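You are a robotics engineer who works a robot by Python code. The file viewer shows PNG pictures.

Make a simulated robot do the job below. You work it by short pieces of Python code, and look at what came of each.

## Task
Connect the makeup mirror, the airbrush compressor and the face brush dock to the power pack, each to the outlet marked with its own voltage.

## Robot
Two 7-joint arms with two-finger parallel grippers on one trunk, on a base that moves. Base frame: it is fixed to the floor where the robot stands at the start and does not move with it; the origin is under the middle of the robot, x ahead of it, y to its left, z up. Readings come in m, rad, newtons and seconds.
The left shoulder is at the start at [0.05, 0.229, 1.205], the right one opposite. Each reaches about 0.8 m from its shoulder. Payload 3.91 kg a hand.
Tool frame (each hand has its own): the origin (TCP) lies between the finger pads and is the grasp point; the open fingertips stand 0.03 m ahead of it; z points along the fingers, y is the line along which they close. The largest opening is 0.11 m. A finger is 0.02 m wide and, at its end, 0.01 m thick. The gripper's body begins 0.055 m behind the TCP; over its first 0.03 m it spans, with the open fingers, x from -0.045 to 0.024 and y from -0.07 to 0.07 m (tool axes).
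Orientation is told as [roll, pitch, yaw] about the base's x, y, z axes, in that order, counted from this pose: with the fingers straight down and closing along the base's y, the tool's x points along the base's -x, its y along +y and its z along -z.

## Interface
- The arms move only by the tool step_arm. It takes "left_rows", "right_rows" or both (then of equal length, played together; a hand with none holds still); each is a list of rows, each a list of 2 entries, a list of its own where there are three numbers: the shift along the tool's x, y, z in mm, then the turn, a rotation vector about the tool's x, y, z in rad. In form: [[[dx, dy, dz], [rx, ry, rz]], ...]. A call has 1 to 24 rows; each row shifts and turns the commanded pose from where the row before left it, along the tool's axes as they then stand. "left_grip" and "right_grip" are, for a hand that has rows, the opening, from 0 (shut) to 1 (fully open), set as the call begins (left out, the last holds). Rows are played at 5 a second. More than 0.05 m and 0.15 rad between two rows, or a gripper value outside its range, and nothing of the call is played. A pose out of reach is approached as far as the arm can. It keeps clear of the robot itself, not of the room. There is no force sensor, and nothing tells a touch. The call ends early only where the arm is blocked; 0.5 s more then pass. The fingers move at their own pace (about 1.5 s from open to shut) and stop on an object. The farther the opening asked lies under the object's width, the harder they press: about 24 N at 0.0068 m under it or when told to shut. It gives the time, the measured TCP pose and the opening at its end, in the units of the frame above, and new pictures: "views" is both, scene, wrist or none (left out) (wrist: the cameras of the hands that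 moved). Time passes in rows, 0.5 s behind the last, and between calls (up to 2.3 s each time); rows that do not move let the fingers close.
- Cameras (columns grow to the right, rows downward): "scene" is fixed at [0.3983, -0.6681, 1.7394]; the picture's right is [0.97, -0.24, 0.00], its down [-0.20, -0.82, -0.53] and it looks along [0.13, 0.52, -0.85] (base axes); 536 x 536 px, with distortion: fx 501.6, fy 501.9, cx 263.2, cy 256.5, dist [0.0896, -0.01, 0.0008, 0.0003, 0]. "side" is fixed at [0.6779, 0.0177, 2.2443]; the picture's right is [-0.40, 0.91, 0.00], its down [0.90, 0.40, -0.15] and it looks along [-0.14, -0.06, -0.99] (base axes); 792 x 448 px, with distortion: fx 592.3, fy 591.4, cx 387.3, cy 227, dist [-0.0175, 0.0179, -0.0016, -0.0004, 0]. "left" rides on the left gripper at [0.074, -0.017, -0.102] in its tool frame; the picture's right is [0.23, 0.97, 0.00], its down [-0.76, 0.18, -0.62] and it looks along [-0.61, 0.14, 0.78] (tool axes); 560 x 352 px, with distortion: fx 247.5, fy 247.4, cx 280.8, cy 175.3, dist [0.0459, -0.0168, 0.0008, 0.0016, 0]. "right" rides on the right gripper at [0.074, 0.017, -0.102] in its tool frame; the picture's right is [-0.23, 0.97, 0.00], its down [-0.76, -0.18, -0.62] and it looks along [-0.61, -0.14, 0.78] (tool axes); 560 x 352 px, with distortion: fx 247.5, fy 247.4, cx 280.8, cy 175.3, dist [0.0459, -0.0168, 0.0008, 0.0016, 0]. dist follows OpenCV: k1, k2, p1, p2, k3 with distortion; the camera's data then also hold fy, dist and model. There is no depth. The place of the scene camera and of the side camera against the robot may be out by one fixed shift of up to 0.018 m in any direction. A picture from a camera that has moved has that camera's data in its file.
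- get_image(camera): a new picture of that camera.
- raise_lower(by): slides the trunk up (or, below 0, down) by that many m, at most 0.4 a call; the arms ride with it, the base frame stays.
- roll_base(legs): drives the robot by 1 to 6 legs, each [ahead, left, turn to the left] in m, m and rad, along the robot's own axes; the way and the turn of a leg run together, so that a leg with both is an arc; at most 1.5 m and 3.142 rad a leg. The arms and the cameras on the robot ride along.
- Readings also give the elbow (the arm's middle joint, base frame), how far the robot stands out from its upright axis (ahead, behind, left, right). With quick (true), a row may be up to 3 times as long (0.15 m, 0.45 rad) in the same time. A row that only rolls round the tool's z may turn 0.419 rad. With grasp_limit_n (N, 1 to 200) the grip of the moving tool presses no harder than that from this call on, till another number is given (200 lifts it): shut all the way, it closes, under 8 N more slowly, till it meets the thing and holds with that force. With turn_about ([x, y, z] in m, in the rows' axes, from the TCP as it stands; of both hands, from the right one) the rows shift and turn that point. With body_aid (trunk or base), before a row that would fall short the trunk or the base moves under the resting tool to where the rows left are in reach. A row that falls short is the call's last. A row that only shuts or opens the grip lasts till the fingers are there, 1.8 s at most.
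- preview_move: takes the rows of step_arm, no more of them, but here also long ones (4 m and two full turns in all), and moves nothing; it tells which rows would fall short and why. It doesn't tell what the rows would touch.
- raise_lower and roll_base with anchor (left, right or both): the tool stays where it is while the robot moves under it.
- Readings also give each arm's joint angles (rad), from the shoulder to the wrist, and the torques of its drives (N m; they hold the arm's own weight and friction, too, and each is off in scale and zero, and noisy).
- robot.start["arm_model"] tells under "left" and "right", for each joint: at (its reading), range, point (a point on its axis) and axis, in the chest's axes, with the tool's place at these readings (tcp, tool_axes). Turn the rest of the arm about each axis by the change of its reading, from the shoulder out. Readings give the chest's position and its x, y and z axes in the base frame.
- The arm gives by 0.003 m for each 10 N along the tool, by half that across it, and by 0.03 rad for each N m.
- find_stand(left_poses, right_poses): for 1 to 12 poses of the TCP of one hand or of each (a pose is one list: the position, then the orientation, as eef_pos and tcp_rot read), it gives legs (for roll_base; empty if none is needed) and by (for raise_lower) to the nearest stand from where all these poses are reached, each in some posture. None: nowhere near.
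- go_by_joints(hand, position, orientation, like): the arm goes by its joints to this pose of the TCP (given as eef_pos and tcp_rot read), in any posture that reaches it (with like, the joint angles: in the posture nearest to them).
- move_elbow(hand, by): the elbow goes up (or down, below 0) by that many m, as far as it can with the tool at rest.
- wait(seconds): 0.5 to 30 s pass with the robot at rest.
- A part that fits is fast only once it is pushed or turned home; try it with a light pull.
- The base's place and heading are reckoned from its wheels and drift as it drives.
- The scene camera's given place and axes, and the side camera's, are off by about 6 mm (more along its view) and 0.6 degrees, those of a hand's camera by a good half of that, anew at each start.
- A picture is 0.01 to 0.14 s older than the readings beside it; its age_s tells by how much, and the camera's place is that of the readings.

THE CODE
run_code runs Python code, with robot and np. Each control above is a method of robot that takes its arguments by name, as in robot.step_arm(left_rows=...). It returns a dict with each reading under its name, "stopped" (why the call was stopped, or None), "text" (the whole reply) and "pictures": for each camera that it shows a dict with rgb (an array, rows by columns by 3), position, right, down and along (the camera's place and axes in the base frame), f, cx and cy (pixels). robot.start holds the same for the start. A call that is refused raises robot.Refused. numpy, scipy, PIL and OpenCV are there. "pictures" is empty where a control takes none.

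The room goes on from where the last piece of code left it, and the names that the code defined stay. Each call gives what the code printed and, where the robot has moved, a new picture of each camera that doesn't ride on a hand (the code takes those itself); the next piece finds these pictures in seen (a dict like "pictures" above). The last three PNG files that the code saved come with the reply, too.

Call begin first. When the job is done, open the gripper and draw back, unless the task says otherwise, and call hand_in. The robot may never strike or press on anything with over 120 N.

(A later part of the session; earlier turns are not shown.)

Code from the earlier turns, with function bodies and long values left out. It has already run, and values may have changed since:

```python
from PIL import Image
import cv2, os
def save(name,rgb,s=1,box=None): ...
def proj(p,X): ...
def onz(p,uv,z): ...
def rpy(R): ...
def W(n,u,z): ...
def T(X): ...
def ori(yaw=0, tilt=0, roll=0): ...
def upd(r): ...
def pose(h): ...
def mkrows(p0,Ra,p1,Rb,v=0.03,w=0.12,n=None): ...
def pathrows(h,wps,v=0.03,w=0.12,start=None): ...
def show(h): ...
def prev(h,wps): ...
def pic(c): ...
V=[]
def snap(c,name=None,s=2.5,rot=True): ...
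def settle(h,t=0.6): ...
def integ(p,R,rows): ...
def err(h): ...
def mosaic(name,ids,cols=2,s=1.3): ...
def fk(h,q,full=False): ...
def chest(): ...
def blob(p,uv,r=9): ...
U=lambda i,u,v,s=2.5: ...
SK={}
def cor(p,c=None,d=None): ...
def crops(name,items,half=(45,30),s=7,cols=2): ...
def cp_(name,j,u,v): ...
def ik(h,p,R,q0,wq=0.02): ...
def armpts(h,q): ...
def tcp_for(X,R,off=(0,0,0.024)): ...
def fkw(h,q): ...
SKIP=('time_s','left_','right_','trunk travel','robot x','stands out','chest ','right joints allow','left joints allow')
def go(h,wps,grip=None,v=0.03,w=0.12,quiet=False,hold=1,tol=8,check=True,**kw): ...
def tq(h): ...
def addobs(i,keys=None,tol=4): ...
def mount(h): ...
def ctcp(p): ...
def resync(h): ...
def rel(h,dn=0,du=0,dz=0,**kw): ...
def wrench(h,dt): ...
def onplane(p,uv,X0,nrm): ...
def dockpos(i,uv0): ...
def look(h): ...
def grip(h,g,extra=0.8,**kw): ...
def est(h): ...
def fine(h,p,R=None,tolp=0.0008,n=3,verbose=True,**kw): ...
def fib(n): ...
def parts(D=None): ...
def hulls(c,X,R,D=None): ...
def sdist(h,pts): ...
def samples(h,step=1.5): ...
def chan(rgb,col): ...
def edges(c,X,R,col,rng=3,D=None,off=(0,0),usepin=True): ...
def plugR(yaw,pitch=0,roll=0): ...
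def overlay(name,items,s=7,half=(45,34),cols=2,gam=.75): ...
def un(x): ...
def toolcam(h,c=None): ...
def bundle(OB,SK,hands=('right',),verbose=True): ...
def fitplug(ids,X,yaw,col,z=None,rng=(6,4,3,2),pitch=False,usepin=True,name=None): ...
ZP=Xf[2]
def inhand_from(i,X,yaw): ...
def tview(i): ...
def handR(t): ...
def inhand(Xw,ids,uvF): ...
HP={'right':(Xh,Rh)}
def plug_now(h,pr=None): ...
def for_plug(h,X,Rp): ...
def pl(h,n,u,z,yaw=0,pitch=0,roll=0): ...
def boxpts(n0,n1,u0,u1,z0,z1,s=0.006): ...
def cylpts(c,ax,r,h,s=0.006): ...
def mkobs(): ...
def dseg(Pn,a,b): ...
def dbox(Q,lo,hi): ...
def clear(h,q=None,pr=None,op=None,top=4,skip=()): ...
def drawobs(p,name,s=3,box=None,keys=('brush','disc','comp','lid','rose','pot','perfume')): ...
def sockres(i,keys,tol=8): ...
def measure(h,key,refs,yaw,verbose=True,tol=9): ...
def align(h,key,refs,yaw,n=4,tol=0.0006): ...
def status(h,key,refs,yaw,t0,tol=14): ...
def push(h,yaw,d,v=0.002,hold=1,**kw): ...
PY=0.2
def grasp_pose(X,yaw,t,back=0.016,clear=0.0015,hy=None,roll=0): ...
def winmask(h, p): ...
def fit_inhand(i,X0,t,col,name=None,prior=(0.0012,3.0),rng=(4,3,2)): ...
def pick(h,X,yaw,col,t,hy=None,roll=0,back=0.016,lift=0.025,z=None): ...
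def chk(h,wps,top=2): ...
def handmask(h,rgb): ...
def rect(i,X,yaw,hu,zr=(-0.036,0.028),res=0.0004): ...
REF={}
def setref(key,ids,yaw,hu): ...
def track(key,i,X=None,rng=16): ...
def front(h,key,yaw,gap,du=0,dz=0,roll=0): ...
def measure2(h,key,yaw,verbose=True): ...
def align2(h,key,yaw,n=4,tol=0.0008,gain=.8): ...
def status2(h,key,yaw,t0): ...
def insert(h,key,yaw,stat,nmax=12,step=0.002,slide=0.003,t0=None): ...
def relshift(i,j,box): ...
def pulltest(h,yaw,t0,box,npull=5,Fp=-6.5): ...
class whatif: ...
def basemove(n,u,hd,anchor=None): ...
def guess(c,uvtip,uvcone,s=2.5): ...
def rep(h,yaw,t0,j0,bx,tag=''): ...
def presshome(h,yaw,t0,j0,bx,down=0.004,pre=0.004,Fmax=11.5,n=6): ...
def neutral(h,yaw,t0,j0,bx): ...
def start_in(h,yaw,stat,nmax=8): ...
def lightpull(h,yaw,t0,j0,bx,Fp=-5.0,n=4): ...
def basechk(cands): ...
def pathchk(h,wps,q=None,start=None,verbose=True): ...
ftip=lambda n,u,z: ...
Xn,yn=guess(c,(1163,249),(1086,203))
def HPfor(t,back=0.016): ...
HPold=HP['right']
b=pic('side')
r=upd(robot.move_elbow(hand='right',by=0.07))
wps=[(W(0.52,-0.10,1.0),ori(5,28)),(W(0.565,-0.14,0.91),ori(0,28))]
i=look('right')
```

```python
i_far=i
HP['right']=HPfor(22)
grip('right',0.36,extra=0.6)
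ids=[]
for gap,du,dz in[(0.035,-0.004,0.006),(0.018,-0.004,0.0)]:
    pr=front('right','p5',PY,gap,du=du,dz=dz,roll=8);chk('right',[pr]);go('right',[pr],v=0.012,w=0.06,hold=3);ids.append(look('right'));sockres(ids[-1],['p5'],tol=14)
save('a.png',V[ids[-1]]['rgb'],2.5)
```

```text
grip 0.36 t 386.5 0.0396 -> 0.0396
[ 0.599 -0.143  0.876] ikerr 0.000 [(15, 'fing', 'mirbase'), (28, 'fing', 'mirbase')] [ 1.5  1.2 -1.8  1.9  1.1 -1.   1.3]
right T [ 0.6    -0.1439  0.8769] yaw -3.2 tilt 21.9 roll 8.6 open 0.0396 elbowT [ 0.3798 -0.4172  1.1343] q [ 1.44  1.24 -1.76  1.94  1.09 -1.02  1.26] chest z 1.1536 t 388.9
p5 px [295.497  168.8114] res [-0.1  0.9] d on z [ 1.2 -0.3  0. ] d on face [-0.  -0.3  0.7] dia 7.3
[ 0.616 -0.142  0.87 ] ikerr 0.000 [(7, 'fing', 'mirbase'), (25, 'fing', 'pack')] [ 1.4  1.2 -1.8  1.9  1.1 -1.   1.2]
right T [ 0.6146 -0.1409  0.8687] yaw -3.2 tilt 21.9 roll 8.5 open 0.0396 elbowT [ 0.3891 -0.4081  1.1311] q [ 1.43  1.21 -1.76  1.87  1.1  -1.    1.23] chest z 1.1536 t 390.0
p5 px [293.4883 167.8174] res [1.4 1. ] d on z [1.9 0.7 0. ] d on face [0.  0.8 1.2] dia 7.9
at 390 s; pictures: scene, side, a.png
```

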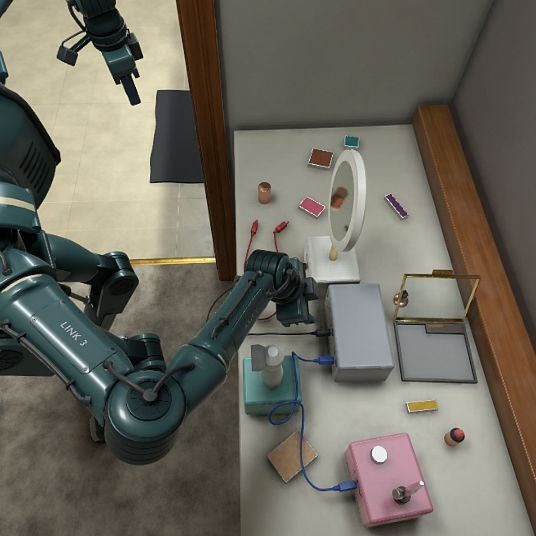

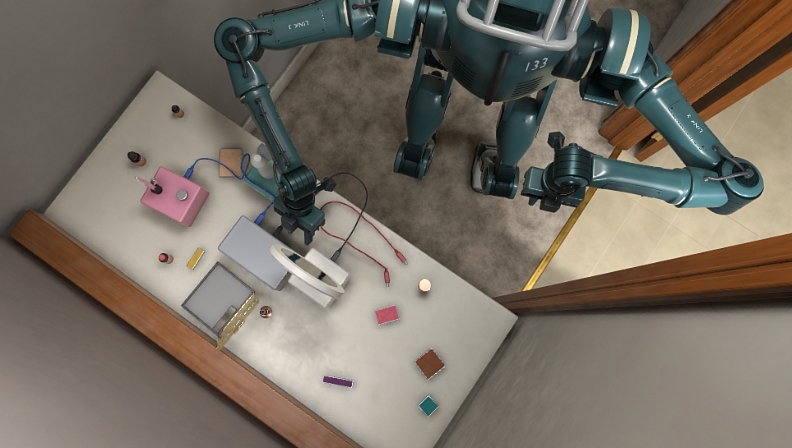

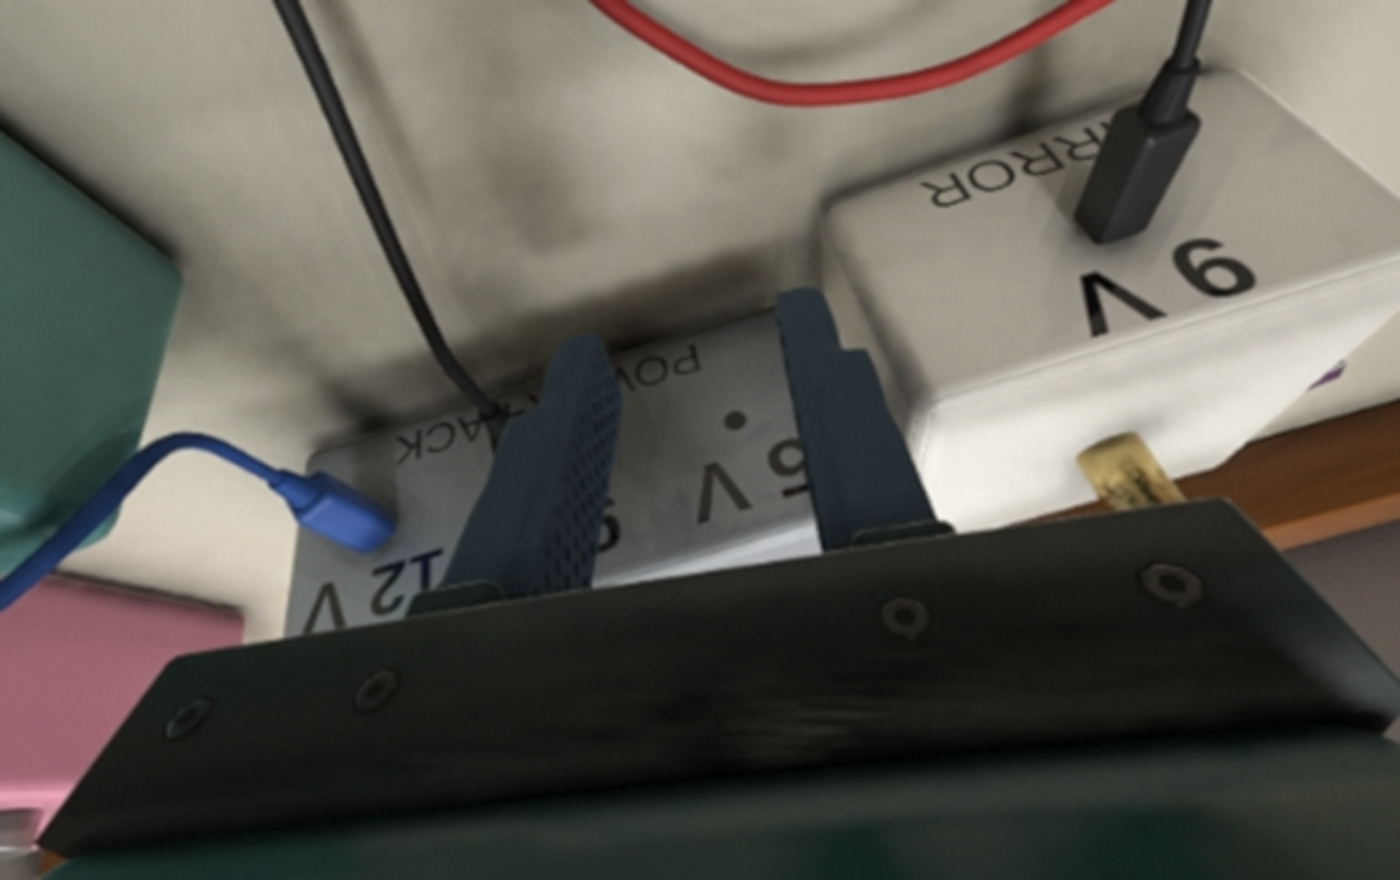

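```python
handmask0=handmask
def fingmask(i,op):
    c=cor(V[i]);p,R=ctcp(V[i]);m=np.ones(V[i]['rgb'].shape[:2],np.uint8)
    cv2.fillPoly(m,[np.array([(0,352),(10,335),(66,259),(492,195),(560,268),(560,352)],np.int32)],0)
    for s in(1,-1):
        for (x0,x1,y0,y1,z0,z1) in[(-.011,.011,0,.0115,0.0,.031),(-.013,.013,0,.02,-.06,.008),(-.016,.016,0,.024,-.06,-.04)]:
            P=np.array([[x,s*(op/2+y),z] for x in(x0,x1) for y in(y0,y1) for z in(z0,z1)])
            uv=proj(c,p+P@R.T);cv2.fillConvexPoly(m,cv2.convexHull(np.round(uv).astype(np.int32)),0)
    return cv2.erode(m,np.ones((5,5),np.uint8))
def setref2(key,idops,yaw,hu,extra=None):
    global handmask
    gs=[];ms=[]
    for i,op in idops:
        c=cor(V[i]);b=blob(V[i],proj(c,SK[key])[0],r=11);X=onplane(c,b[0],SK[key],plugR(yaw)[:,0])
        fm=fingmask(i,op);f=V[i]['rgb'].astype(float);bl=(f[...,2]>f[...,0]+35)&(f[...,2]>f[...,1]+20);rd=(f[...,0]>2.0*f[...,1]+10);fm[cv2.dilate((bl|rd).astype(np.uint8),np.ones((5,5)))>0]=0
        if extra is not None: fm=fm*extra(i)
        handmask=lambda h,rgb:fm
        try: g,m=rect(i,X,yaw,hu)
        finally: handmask=handmask0
        gs.append(g);ms.append(m)
    M=np.sum(ms,0);REF[key]=(np.sum(gs,0)/np.maximum(M,1),(M>0).astype(np.float32),yaw,hu)
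    return gs
def blackmask(i):
    c=cor(V[i]);m=np.ones(V[i]['rgb'].shape[:2],np.uint8);P=np.array([SK['p9']+W(a,b,z) for a in(0,-.07) for b in(-.007,.007) for z in(-.007,.007)]+[SK['p9']+W(-.07,0,-.03)])
    cv2.fillConvexPoly(m,cv2.convexHull(np.round(proj(c,P)).astype(np.int32)),0);return m
SK['p5']=SK['p5']+W(0.0005,0.0004,0.0005)
gs=setref2('p5',[(ids[0],0.0396),(ids[1],0.0396),(i_far,0.0988)],PY,(-0.135,0.022),extra=blackmask)
Image.fromarray(np.clip(128+np.vstack(gs+[REF['p5'][0]])*200,0,255).astype(np.uint8)).resize((2*gs[0].shape[1],8*gs[0].shape[0])).save('b.png')
pg,Rg=grasp_pose(Xn,yn,22)
wps=[(W(0.56,-0.135,0.91),ori(0,22)),(W(0.52,-0.04,0.94),ori(40,22)),(pg+[0,0,0.06],Rg)]
chk('right',wps)
```

```text
[ 0.56  -0.135  0.91 ] ikerr 0.000 [(23, 'fing', 'mirbase'), (51, 'fing', 'mirbase')] [ 1.5  1.2 -1.7  2.1  1.1 -1.3  1.4]
[ 0.52 -0.04  0.94] ikerr 0.000 [(65, 'fing', 'mirbase'), (71, 'fing', 'mirbase')] [ 1.6  1.1 -1.7  2.2  1.2 -1.2  0.8]
[0.52  0.064 0.894] ikerr 0.000 [(75, 'fing', 'mirbase'), (76, 'fing', 'mirbase')] [ 1.5  0.8 -1.7  1.9  1.4 -1.   0.2]
at 390 s; pictures: b.png
```

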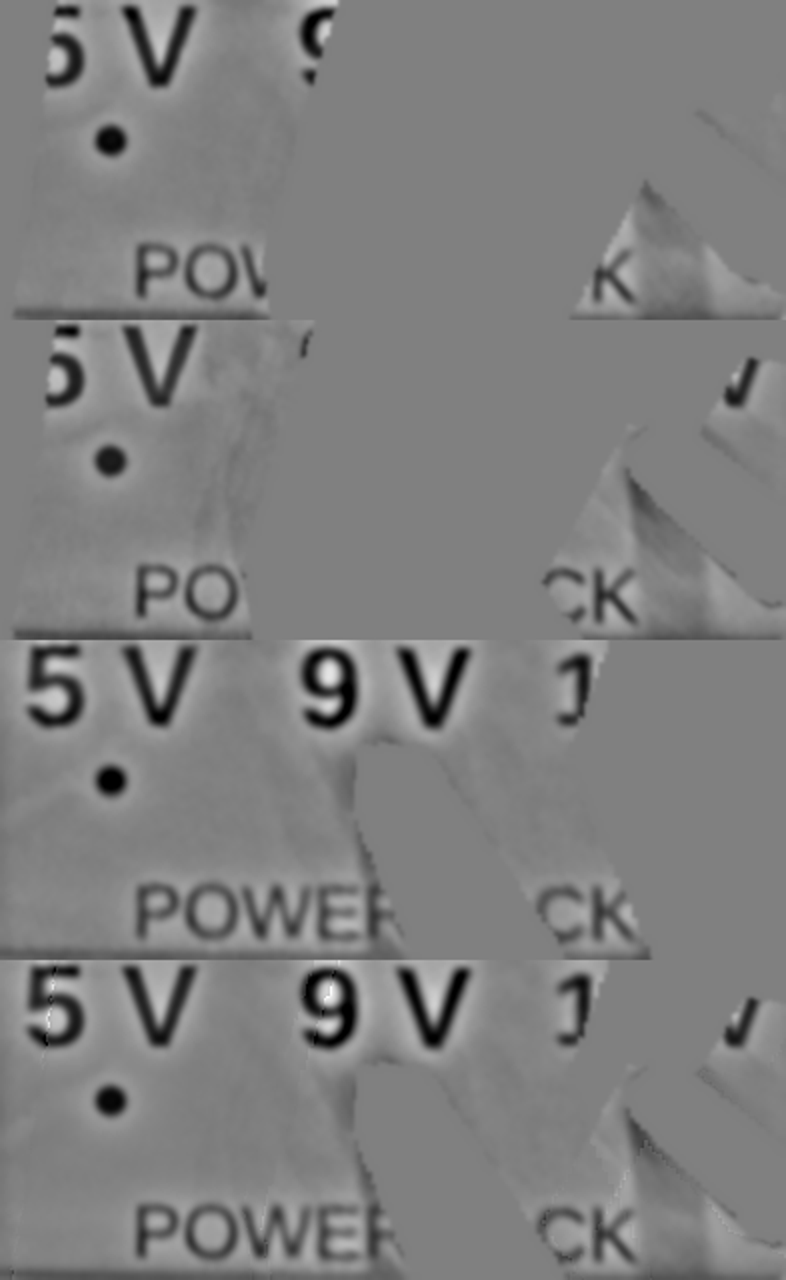

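```python
gs=setref2('p5',[(ids[0],0.0396),(ids[1],0.0396),(i_far,0.0988)],PY,(-0.085,0.022),extra=blackmask)
for w_ in wps: go('right',[w_],v=0.02,w=0.1,grip=0.33,hold=1,quiet=True);print(clear('right',top=2))
go('right',[(pg+[0,0,0.04],Rg)],v=0.012,hold=3);print(clear('right',top=2))
i=look('right');save('a.png',V[i]['rgb'],2.5)
X,y=fitplug([i],Xn,yn,'red',z=ZP,rng=(10,6,4,3,2),name='b.png')
```

```text
[(52, 'fing', 'mirbase'), (66, 'body', 'brush')]
[(86, 'fing', 'mirbase'), (97, 'body', 'disc')]
[(84, 'fing', 'mirbase'), (84, 'fing', 'rose')]
right T [0.5195 0.0665 0.874 ] yaw 76.5 tilt 21.9 roll 0.2 open 0.0361 elbowT [ 0.4576 -0.2922  1.1228] q [ 1.44  0.76 -1.75  1.84  1.34 -0.96  0.17] chest z 1.1593 t 396.4
[(76, 'carr', 'mirbase'), (76, 'upper', 'brush')]
plug [0.5309 0.1002 0.8065] yaw 75.0 pitch 0.0 rms 0.26 n 62
at 396 s; pictures: scene, side, a.png, b.png
```

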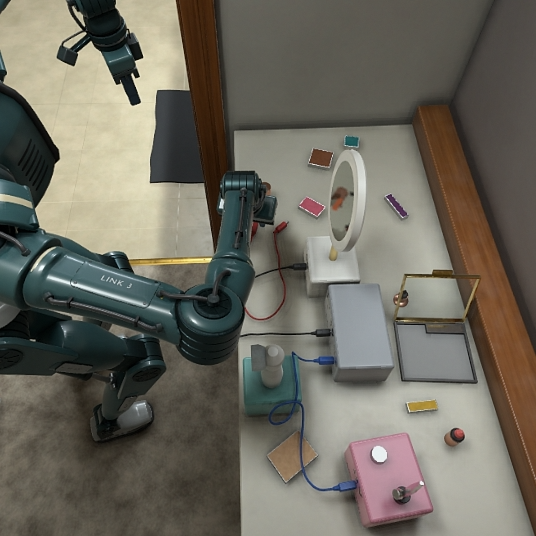

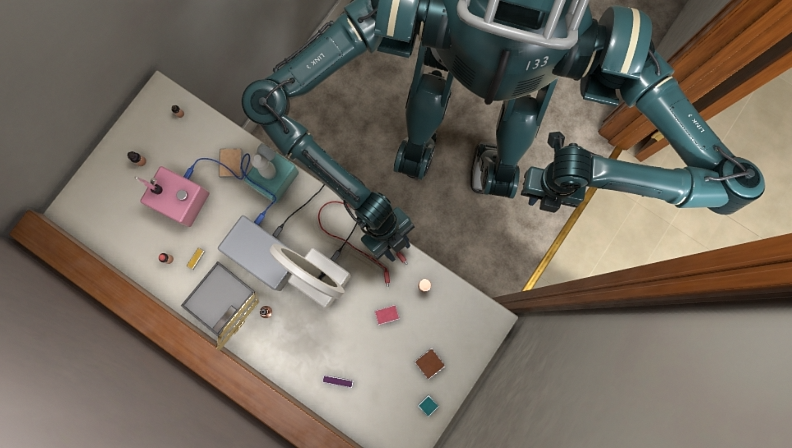

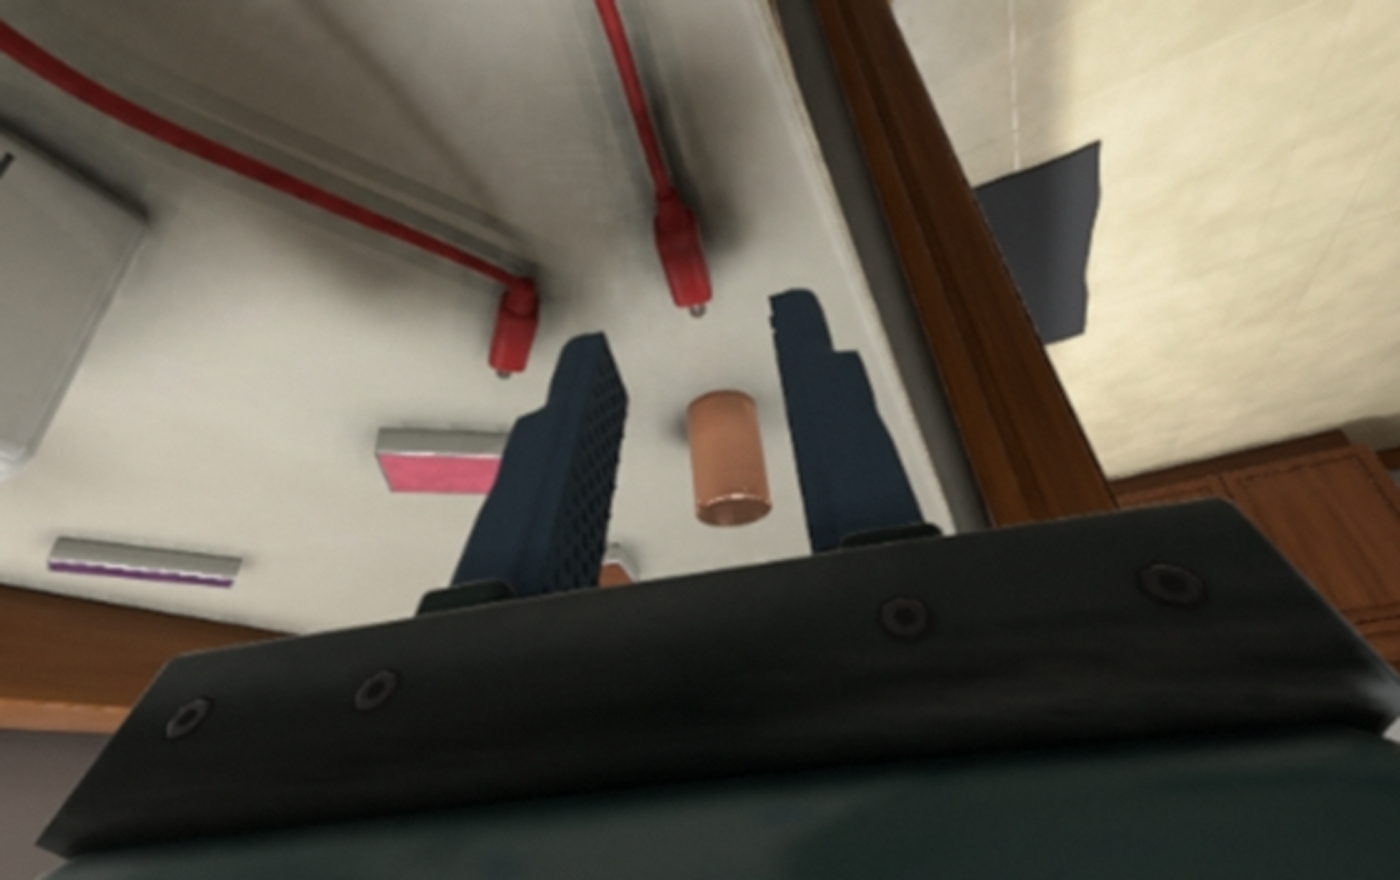

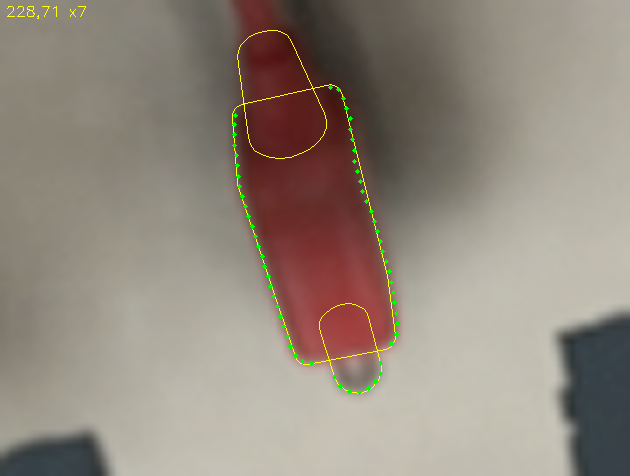

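```python
ii=pick('right',X,y,'red',22);print(HP['right'][0],clear('right',top=2))
```

```text
fine 1 [-0.6381  0.8084 -1.5982] [ 0.0945 -0.3269 -0.2211]
plug [0.5304 0.0999 0.8065] yaw 74.7 pitch 0.0 rms 0.46 n 69
at grasp [ 0.5987 -0.4101 -0.1704] [(56, 'upper', 'brush'), (63, 'body', 'mirbase')]
grip 0.0 t 401.1 0.011 -> 0.011
right T [0.5234 0.0735 0.8577] yaw 75.0 tilt 21.7 roll -0.4 open 0.011 elbowT [ 0.458  -0.2812  1.1125] q [ 1.4   0.73 -1.75  1.8   1.28 -0.95  0.22] chest z 1.1593 t 403.7
in hand [-15.5   0.   35.7  22. ] -> [-15.5  -0.2  35.6  21.7] n 29
[-0.0155 -0.0002  0.0356] [(65, 'upper', 'brush'), (68, 'carr', 'mirbase')]
at 404 s; pictures: scene, side, b.png, a.png
```

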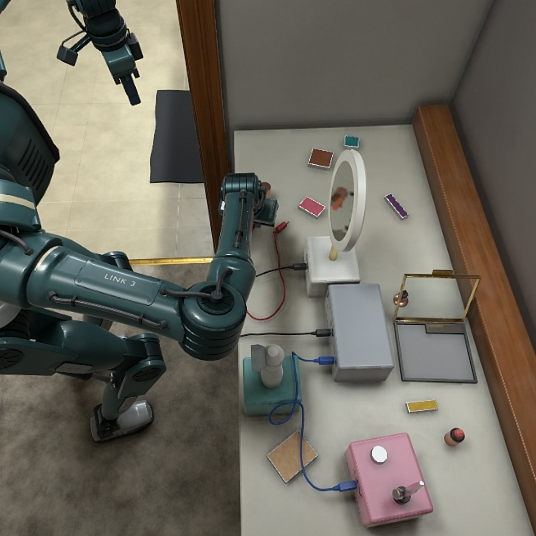

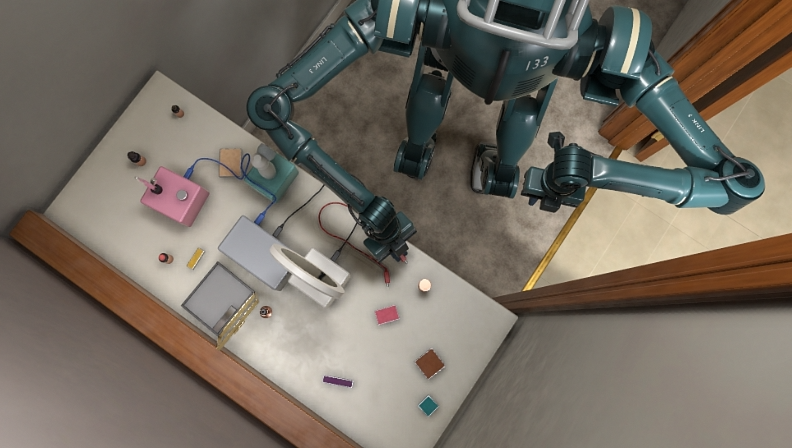

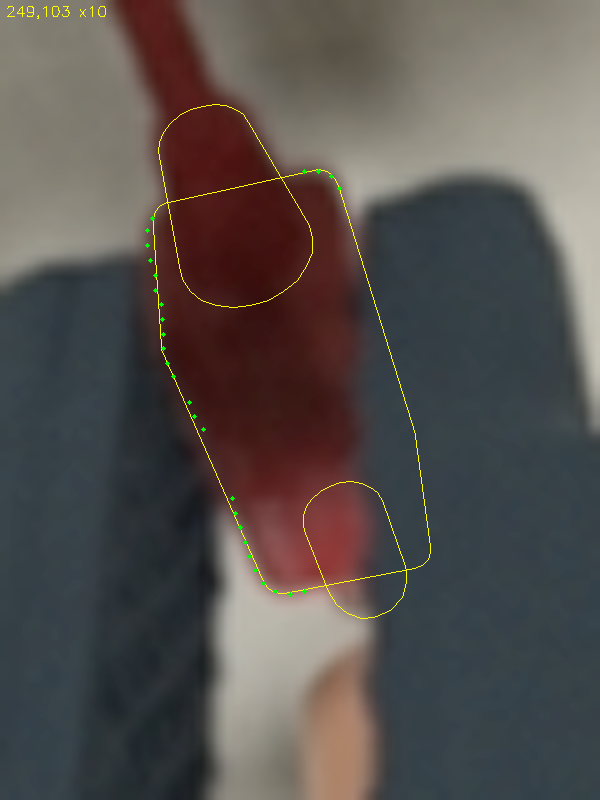

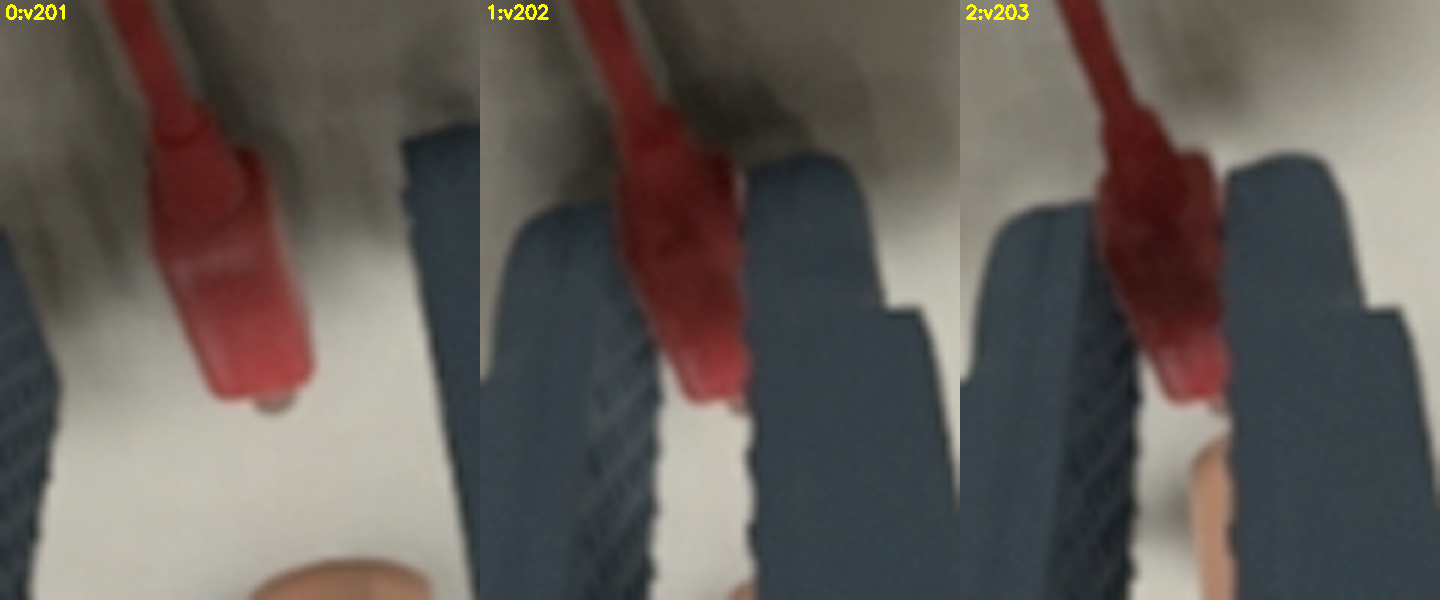

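```python
wps=[pl('right',0.545,0.05,0.90,60),pl('right',0.56,-0.03,0.94,35),pl('right',0.57,-0.10,0.93,10)]
chk('right',wps)
for w_ in wps: go('right',[w_],v=0.012,w=0.07,hold=1,quiet=True);print(clear('right',top=2))
upd(robot.wait(seconds=0.8))
i=look('right');save('a.png',V[i]['rgb'],2.5)
b=pic('side');save('b.png',b['rgb'],4,box=(250,150,450,320))
```

```text
[0.531 0.026 0.927] ikerr 0.000 [(73, 'body', 'disc'), (77, 'carr', 'disc')] [ 1.5  0.9 -1.7  2.   1.3 -1.1  0.5]
[ 0.537 -0.046  0.967] ikerr 0.000 [(76, 'body', 'disc'), (80, 'carr', 'disc')] [ 1.6  1.1 -1.7  2.1  1.3 -1.3  0.9]
[ 0.543 -0.105  0.957] ikerr 0.000 [(86, 'motor', 'disc'), (87, 'motor', 'disc')] [ 1.6  1.2 -1.7  2.2  1.2 -1.4  1.2]
[(73, 'body', 'disc'), (77, 'carr', 'disc')]
[(86, 'body', 'disc'), (87, 'motor', 'disc')]
[(88, 'fing', 'mirbase'), (88, 'motor', 'disc')]
at 410 s; pictures: scene, side, a.png, b.png
```

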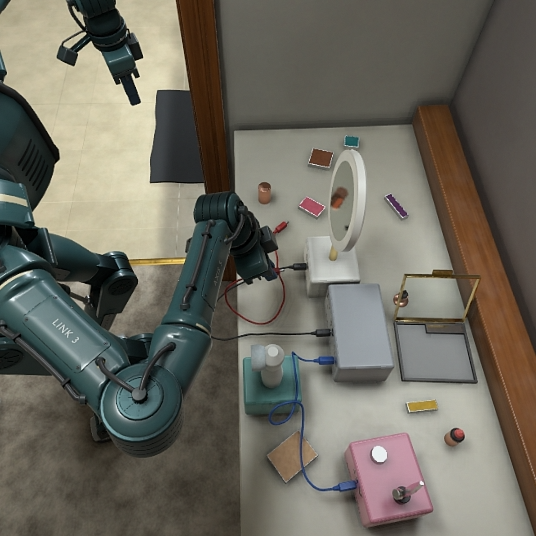

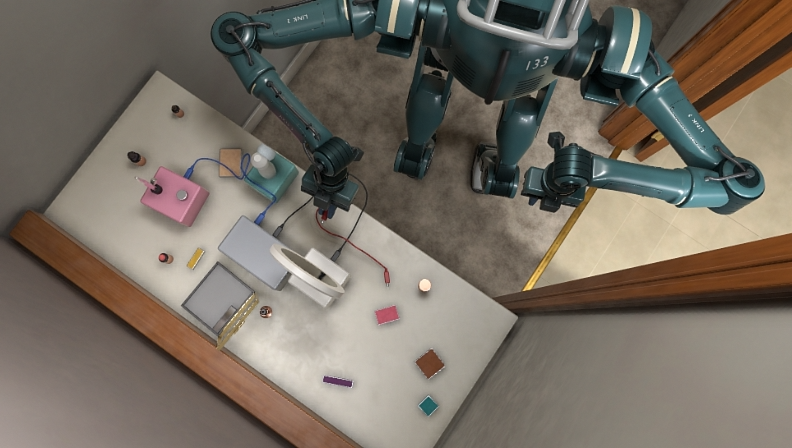

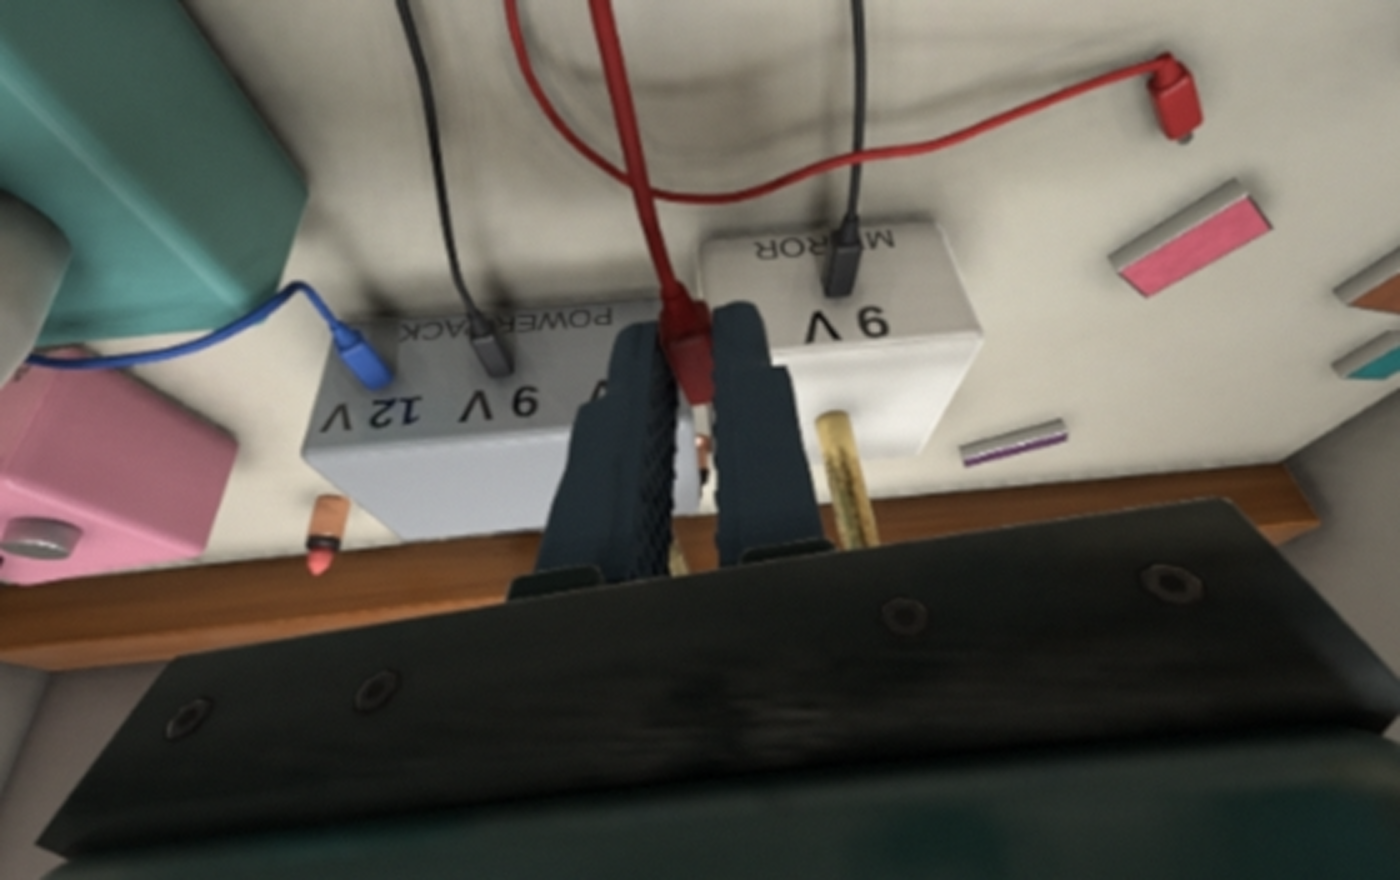

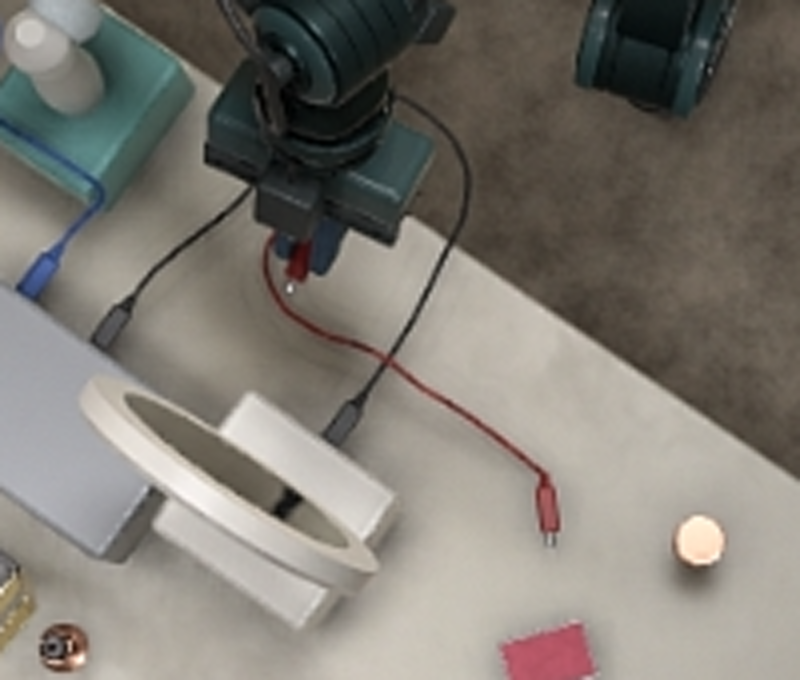

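```python
wps=[front('right','p5',PY,0.04,dz=0.03,roll=8),front('right','p5',PY,0.016,roll=8)]
chk('right',wps)
go('right',wps,v=0.01,w=0.05,hold=3)
i=look('right');HPn=fit_inhand(i,HP['right'][0],21.7,'red',name='b.png',prior=(0.0008,1.5))
e,gap=align2('right','p5',PY)
i=look('right');save('a.png',V[i]['rgb'],2.5);print(clear('right',top=3))
```

```text
[ 0.594 -0.138  0.901] ikerr 0.000 [(26, 'fing', 'mirbase'), (41, 'fing', 'mirbase')] [ 1.4  1.3 -1.6  2.   1.1 -1.1  1.2]
[ 0.618 -0.138  0.871] ikerr 0.000 [(16, 'fing', 'mirbase'), (23, 'fing', 'pack')] [ 1.3  1.2 -1.7  1.8  1.1 -1.   1.2]
right T [ 0.6187 -0.1378  0.8694] yaw -2.8 tilt 21.6 roll 8.4 open 0.011 elbowT [ 0.3886 -0.4048  1.12  ] q [ 1.36  1.2  -1.65  1.86  1.1  -1.03  1.2 ] chest z 1.1512 t 413.3
in hand [-15.5   0.   35.6  21.7] -> [-15.3  -0.   36.1  23.7] n 23
206 ncc 0.92 face [ 0.8 -0. ] lat err u,z [1.2 0.9] body gap 15.2 axis yaw 0.1 pitch 0.2
207 ncc 0.92 face [-0.4 -1.7] lat err u,z [-0.7 -1.7] body gap 17.4 axis yaw 0.1 pitch 0.1
208 ncc 0.92 face [ 0.5 -0.8] lat err u,z [0.7 0.8] body gap 15.6 axis yaw 0.1 pitch 0.1
209 ncc 0.92 face [ 1.5 -0.5] lat err u,z [-0.1  0.7] body gap 15.8 axis yaw 0.2 pitch 0.1
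[(16, 'fing', 'mirbase'), (24, 'fing', 'pack'), (36, 'fore', 'brush')]
at 415 s; pictures: scene, side, b.png, a.png
```

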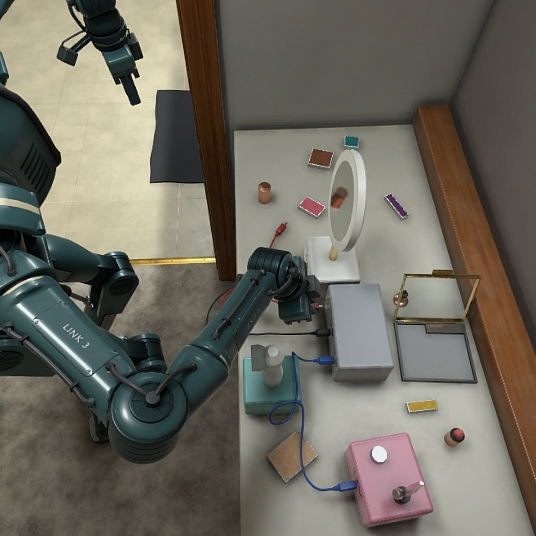

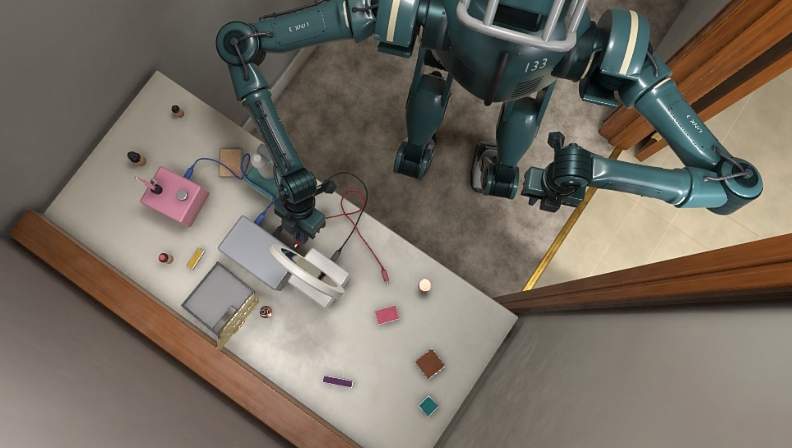

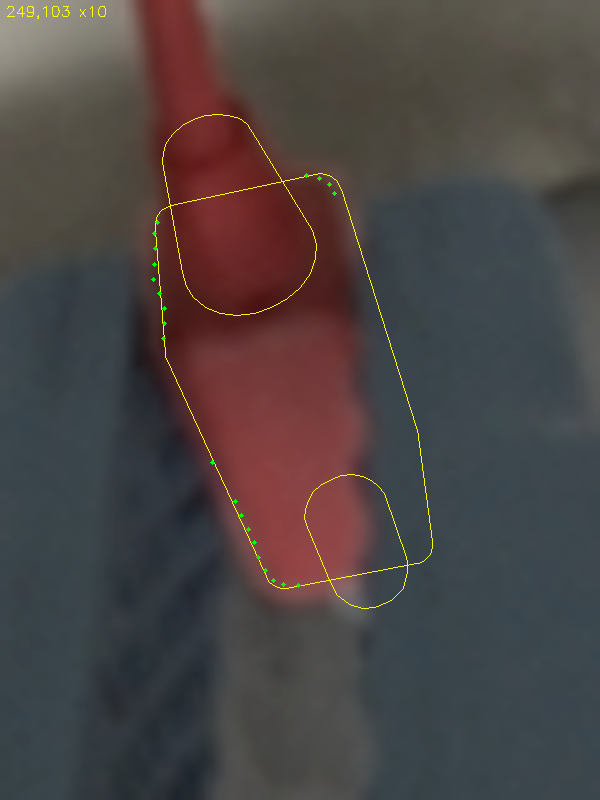

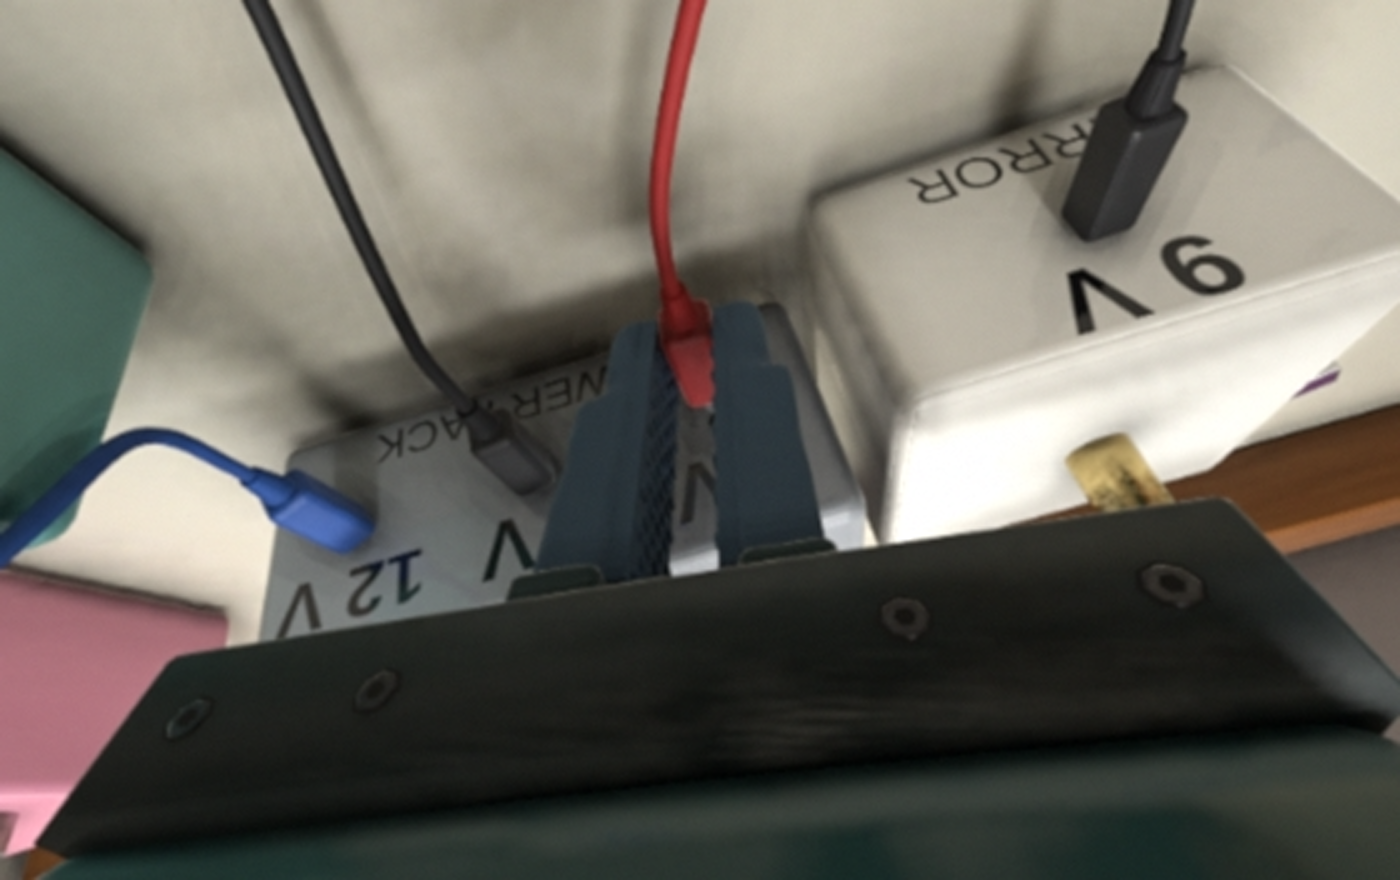

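```python
rel('right',dz=0.0004,quiet=True)
t0,e,Fo=start_in('right',PY,lambda t0:status2('right','p5',PY,t0))
i=look('right');save('a.png',V[i]['rgb'],5,box=(150,90,370,250))
```

```text
211 plug n -13.7 box shift [-0.5 -0.6] rel [13.1 -1.5 -0.3] F [1.2 0.3 0.5] lag [-1.7  0.1  0.2] ncc 0.92 [284.5 165. ]
212 plug n -10.1 box shift [0.4 1.4] rel [10.5 -1.  -0.1] F [ 1.  -0.4 -0.1] lag [ 1.3 -0.1 -0. ] ncc 0.91 [284.5 163. ]
213 plug n -9.3 box shift [-0.6  0.2] rel [ 8.7 -1.1  0. ] F [-0.3 -0.1  0.6] lag [-1.8  0.4 -0.6] ncc 0.91 [283.9 161.8]
214 plug n -7.1 box shift [-0.1  0.9] rel [7.1 0.1 0.9] F [ 1.2 -0.2  1.8] lag [-0.8 -1.2 -2. ] ncc 0.91 [285.6 161. ]
215 plug n -7.0 box shift [-2.8 -0.4] rel [ 4.2 -0.2  2.1] F [3.8 0.1 2.9] lag [-2.4  0.  -0.8] ncc 0.90 [284.7 160.3]
at 420 s; pictures: scene, side, a.png
```

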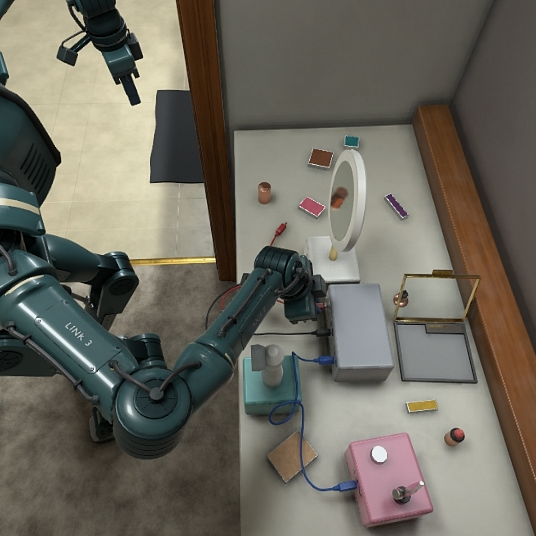

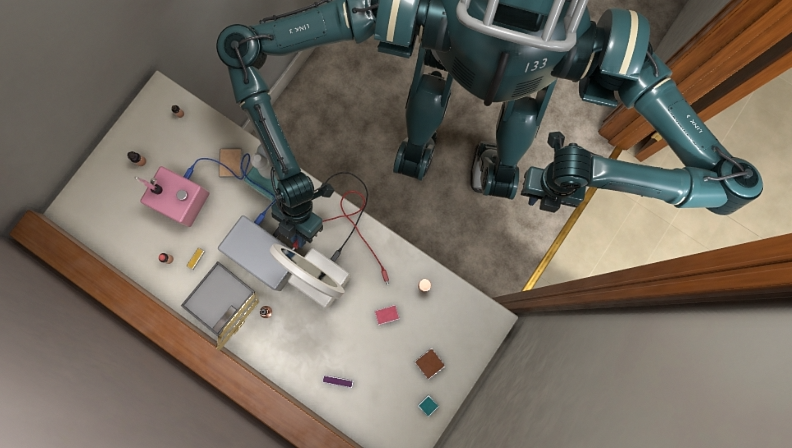

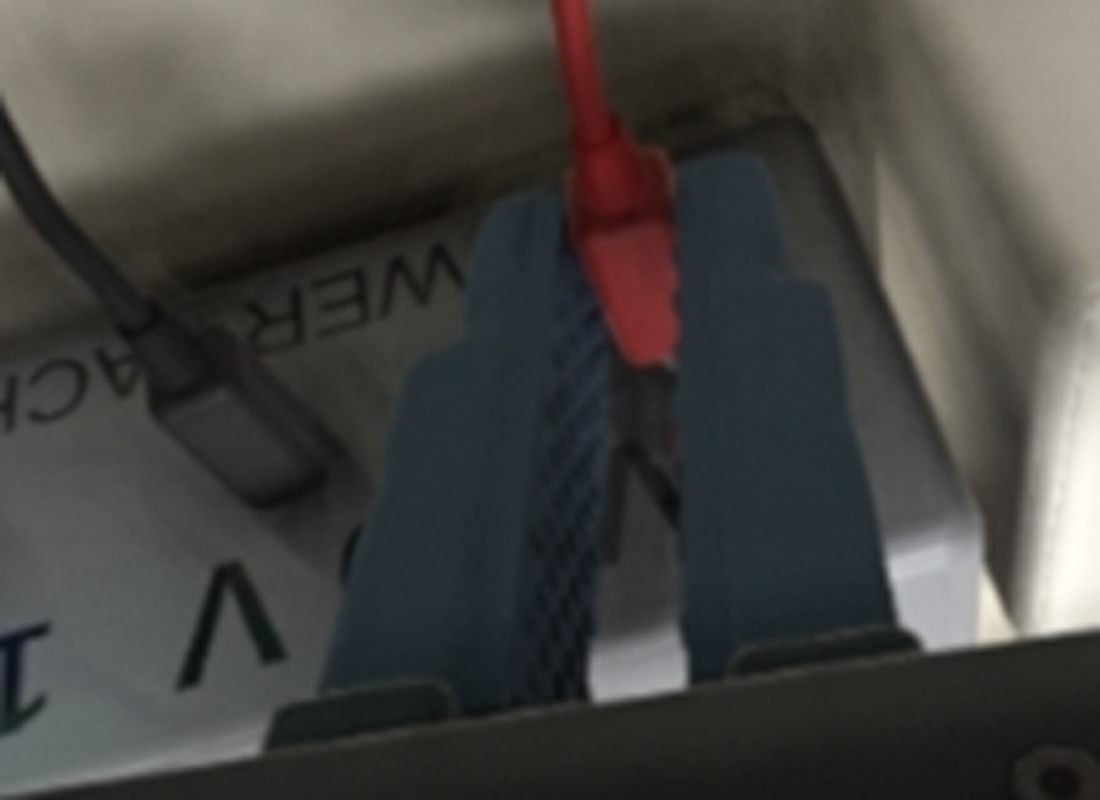

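```python
j0=i;bx=(200,138,240,161)
rel('right',dz=-0.0035,quiet=True,tol=12);rep('right',PY,t0,j0,bx,'down')
for k in range(5):
    push('right',PY,0.0015,tol=14);Fo=rep('right',PY,t0,j0,bx,'push')
    if Fo[0]>11.5: break
status2('right','p5',PY,t0)
i=look('right');save('a.png',V[i]['rgb'],5,box=(150,90,370,250))
```

```text
down 217 F [ 3.5 -0.4 -3.9] plug [ 655.8 -136.4  843. ] lag [-2.  -0.   2.3] label shift [-0.49 -0.48  0.87]
push 218 F [ 6.   0.8 -3.5] plug [ 656.1 -136.8  842.9] lag [-3.  -0.6  2.1] label shift [-0.67 -0.38  0.89]
push 219 F [ 8.3 -0.3 -4.9] plug [ 657.9 -136.1  843. ] lag [-2.6 -1.7  3. ] label shift [-1.37 -1.71  0.89]
push 220 F [ 9.9 -0.7 -4.1] plug [ 658.2 -135.7  842.2] lag [-3.6  0.4  1.4] label shift [-1.95 -2.22  0.94]
push 221 F [10.3 -0.8 -5.3] plug [ 660.8 -135.4  842. ] lag [-2.9  0.7  0.9] label shift [-2.89 -3.68  0.92]
push 222 F [ 8.8 -1.4 -4.2] plug [ 661.3 -136.2  842.3] lag [-3.4 -1.2  1.4] label shift [-3.56 -4.56  0.85]
223 plug n -0.3 box shift [0.  0.7] rel [ 0.4 -0.   0.7] F [ 8.8 -1.4 -4.2] lag [-3.4 -1.2  1.4] ncc 0.90 [283.2 155.4]
at 423 s; pictures: scene, side, a.png
```

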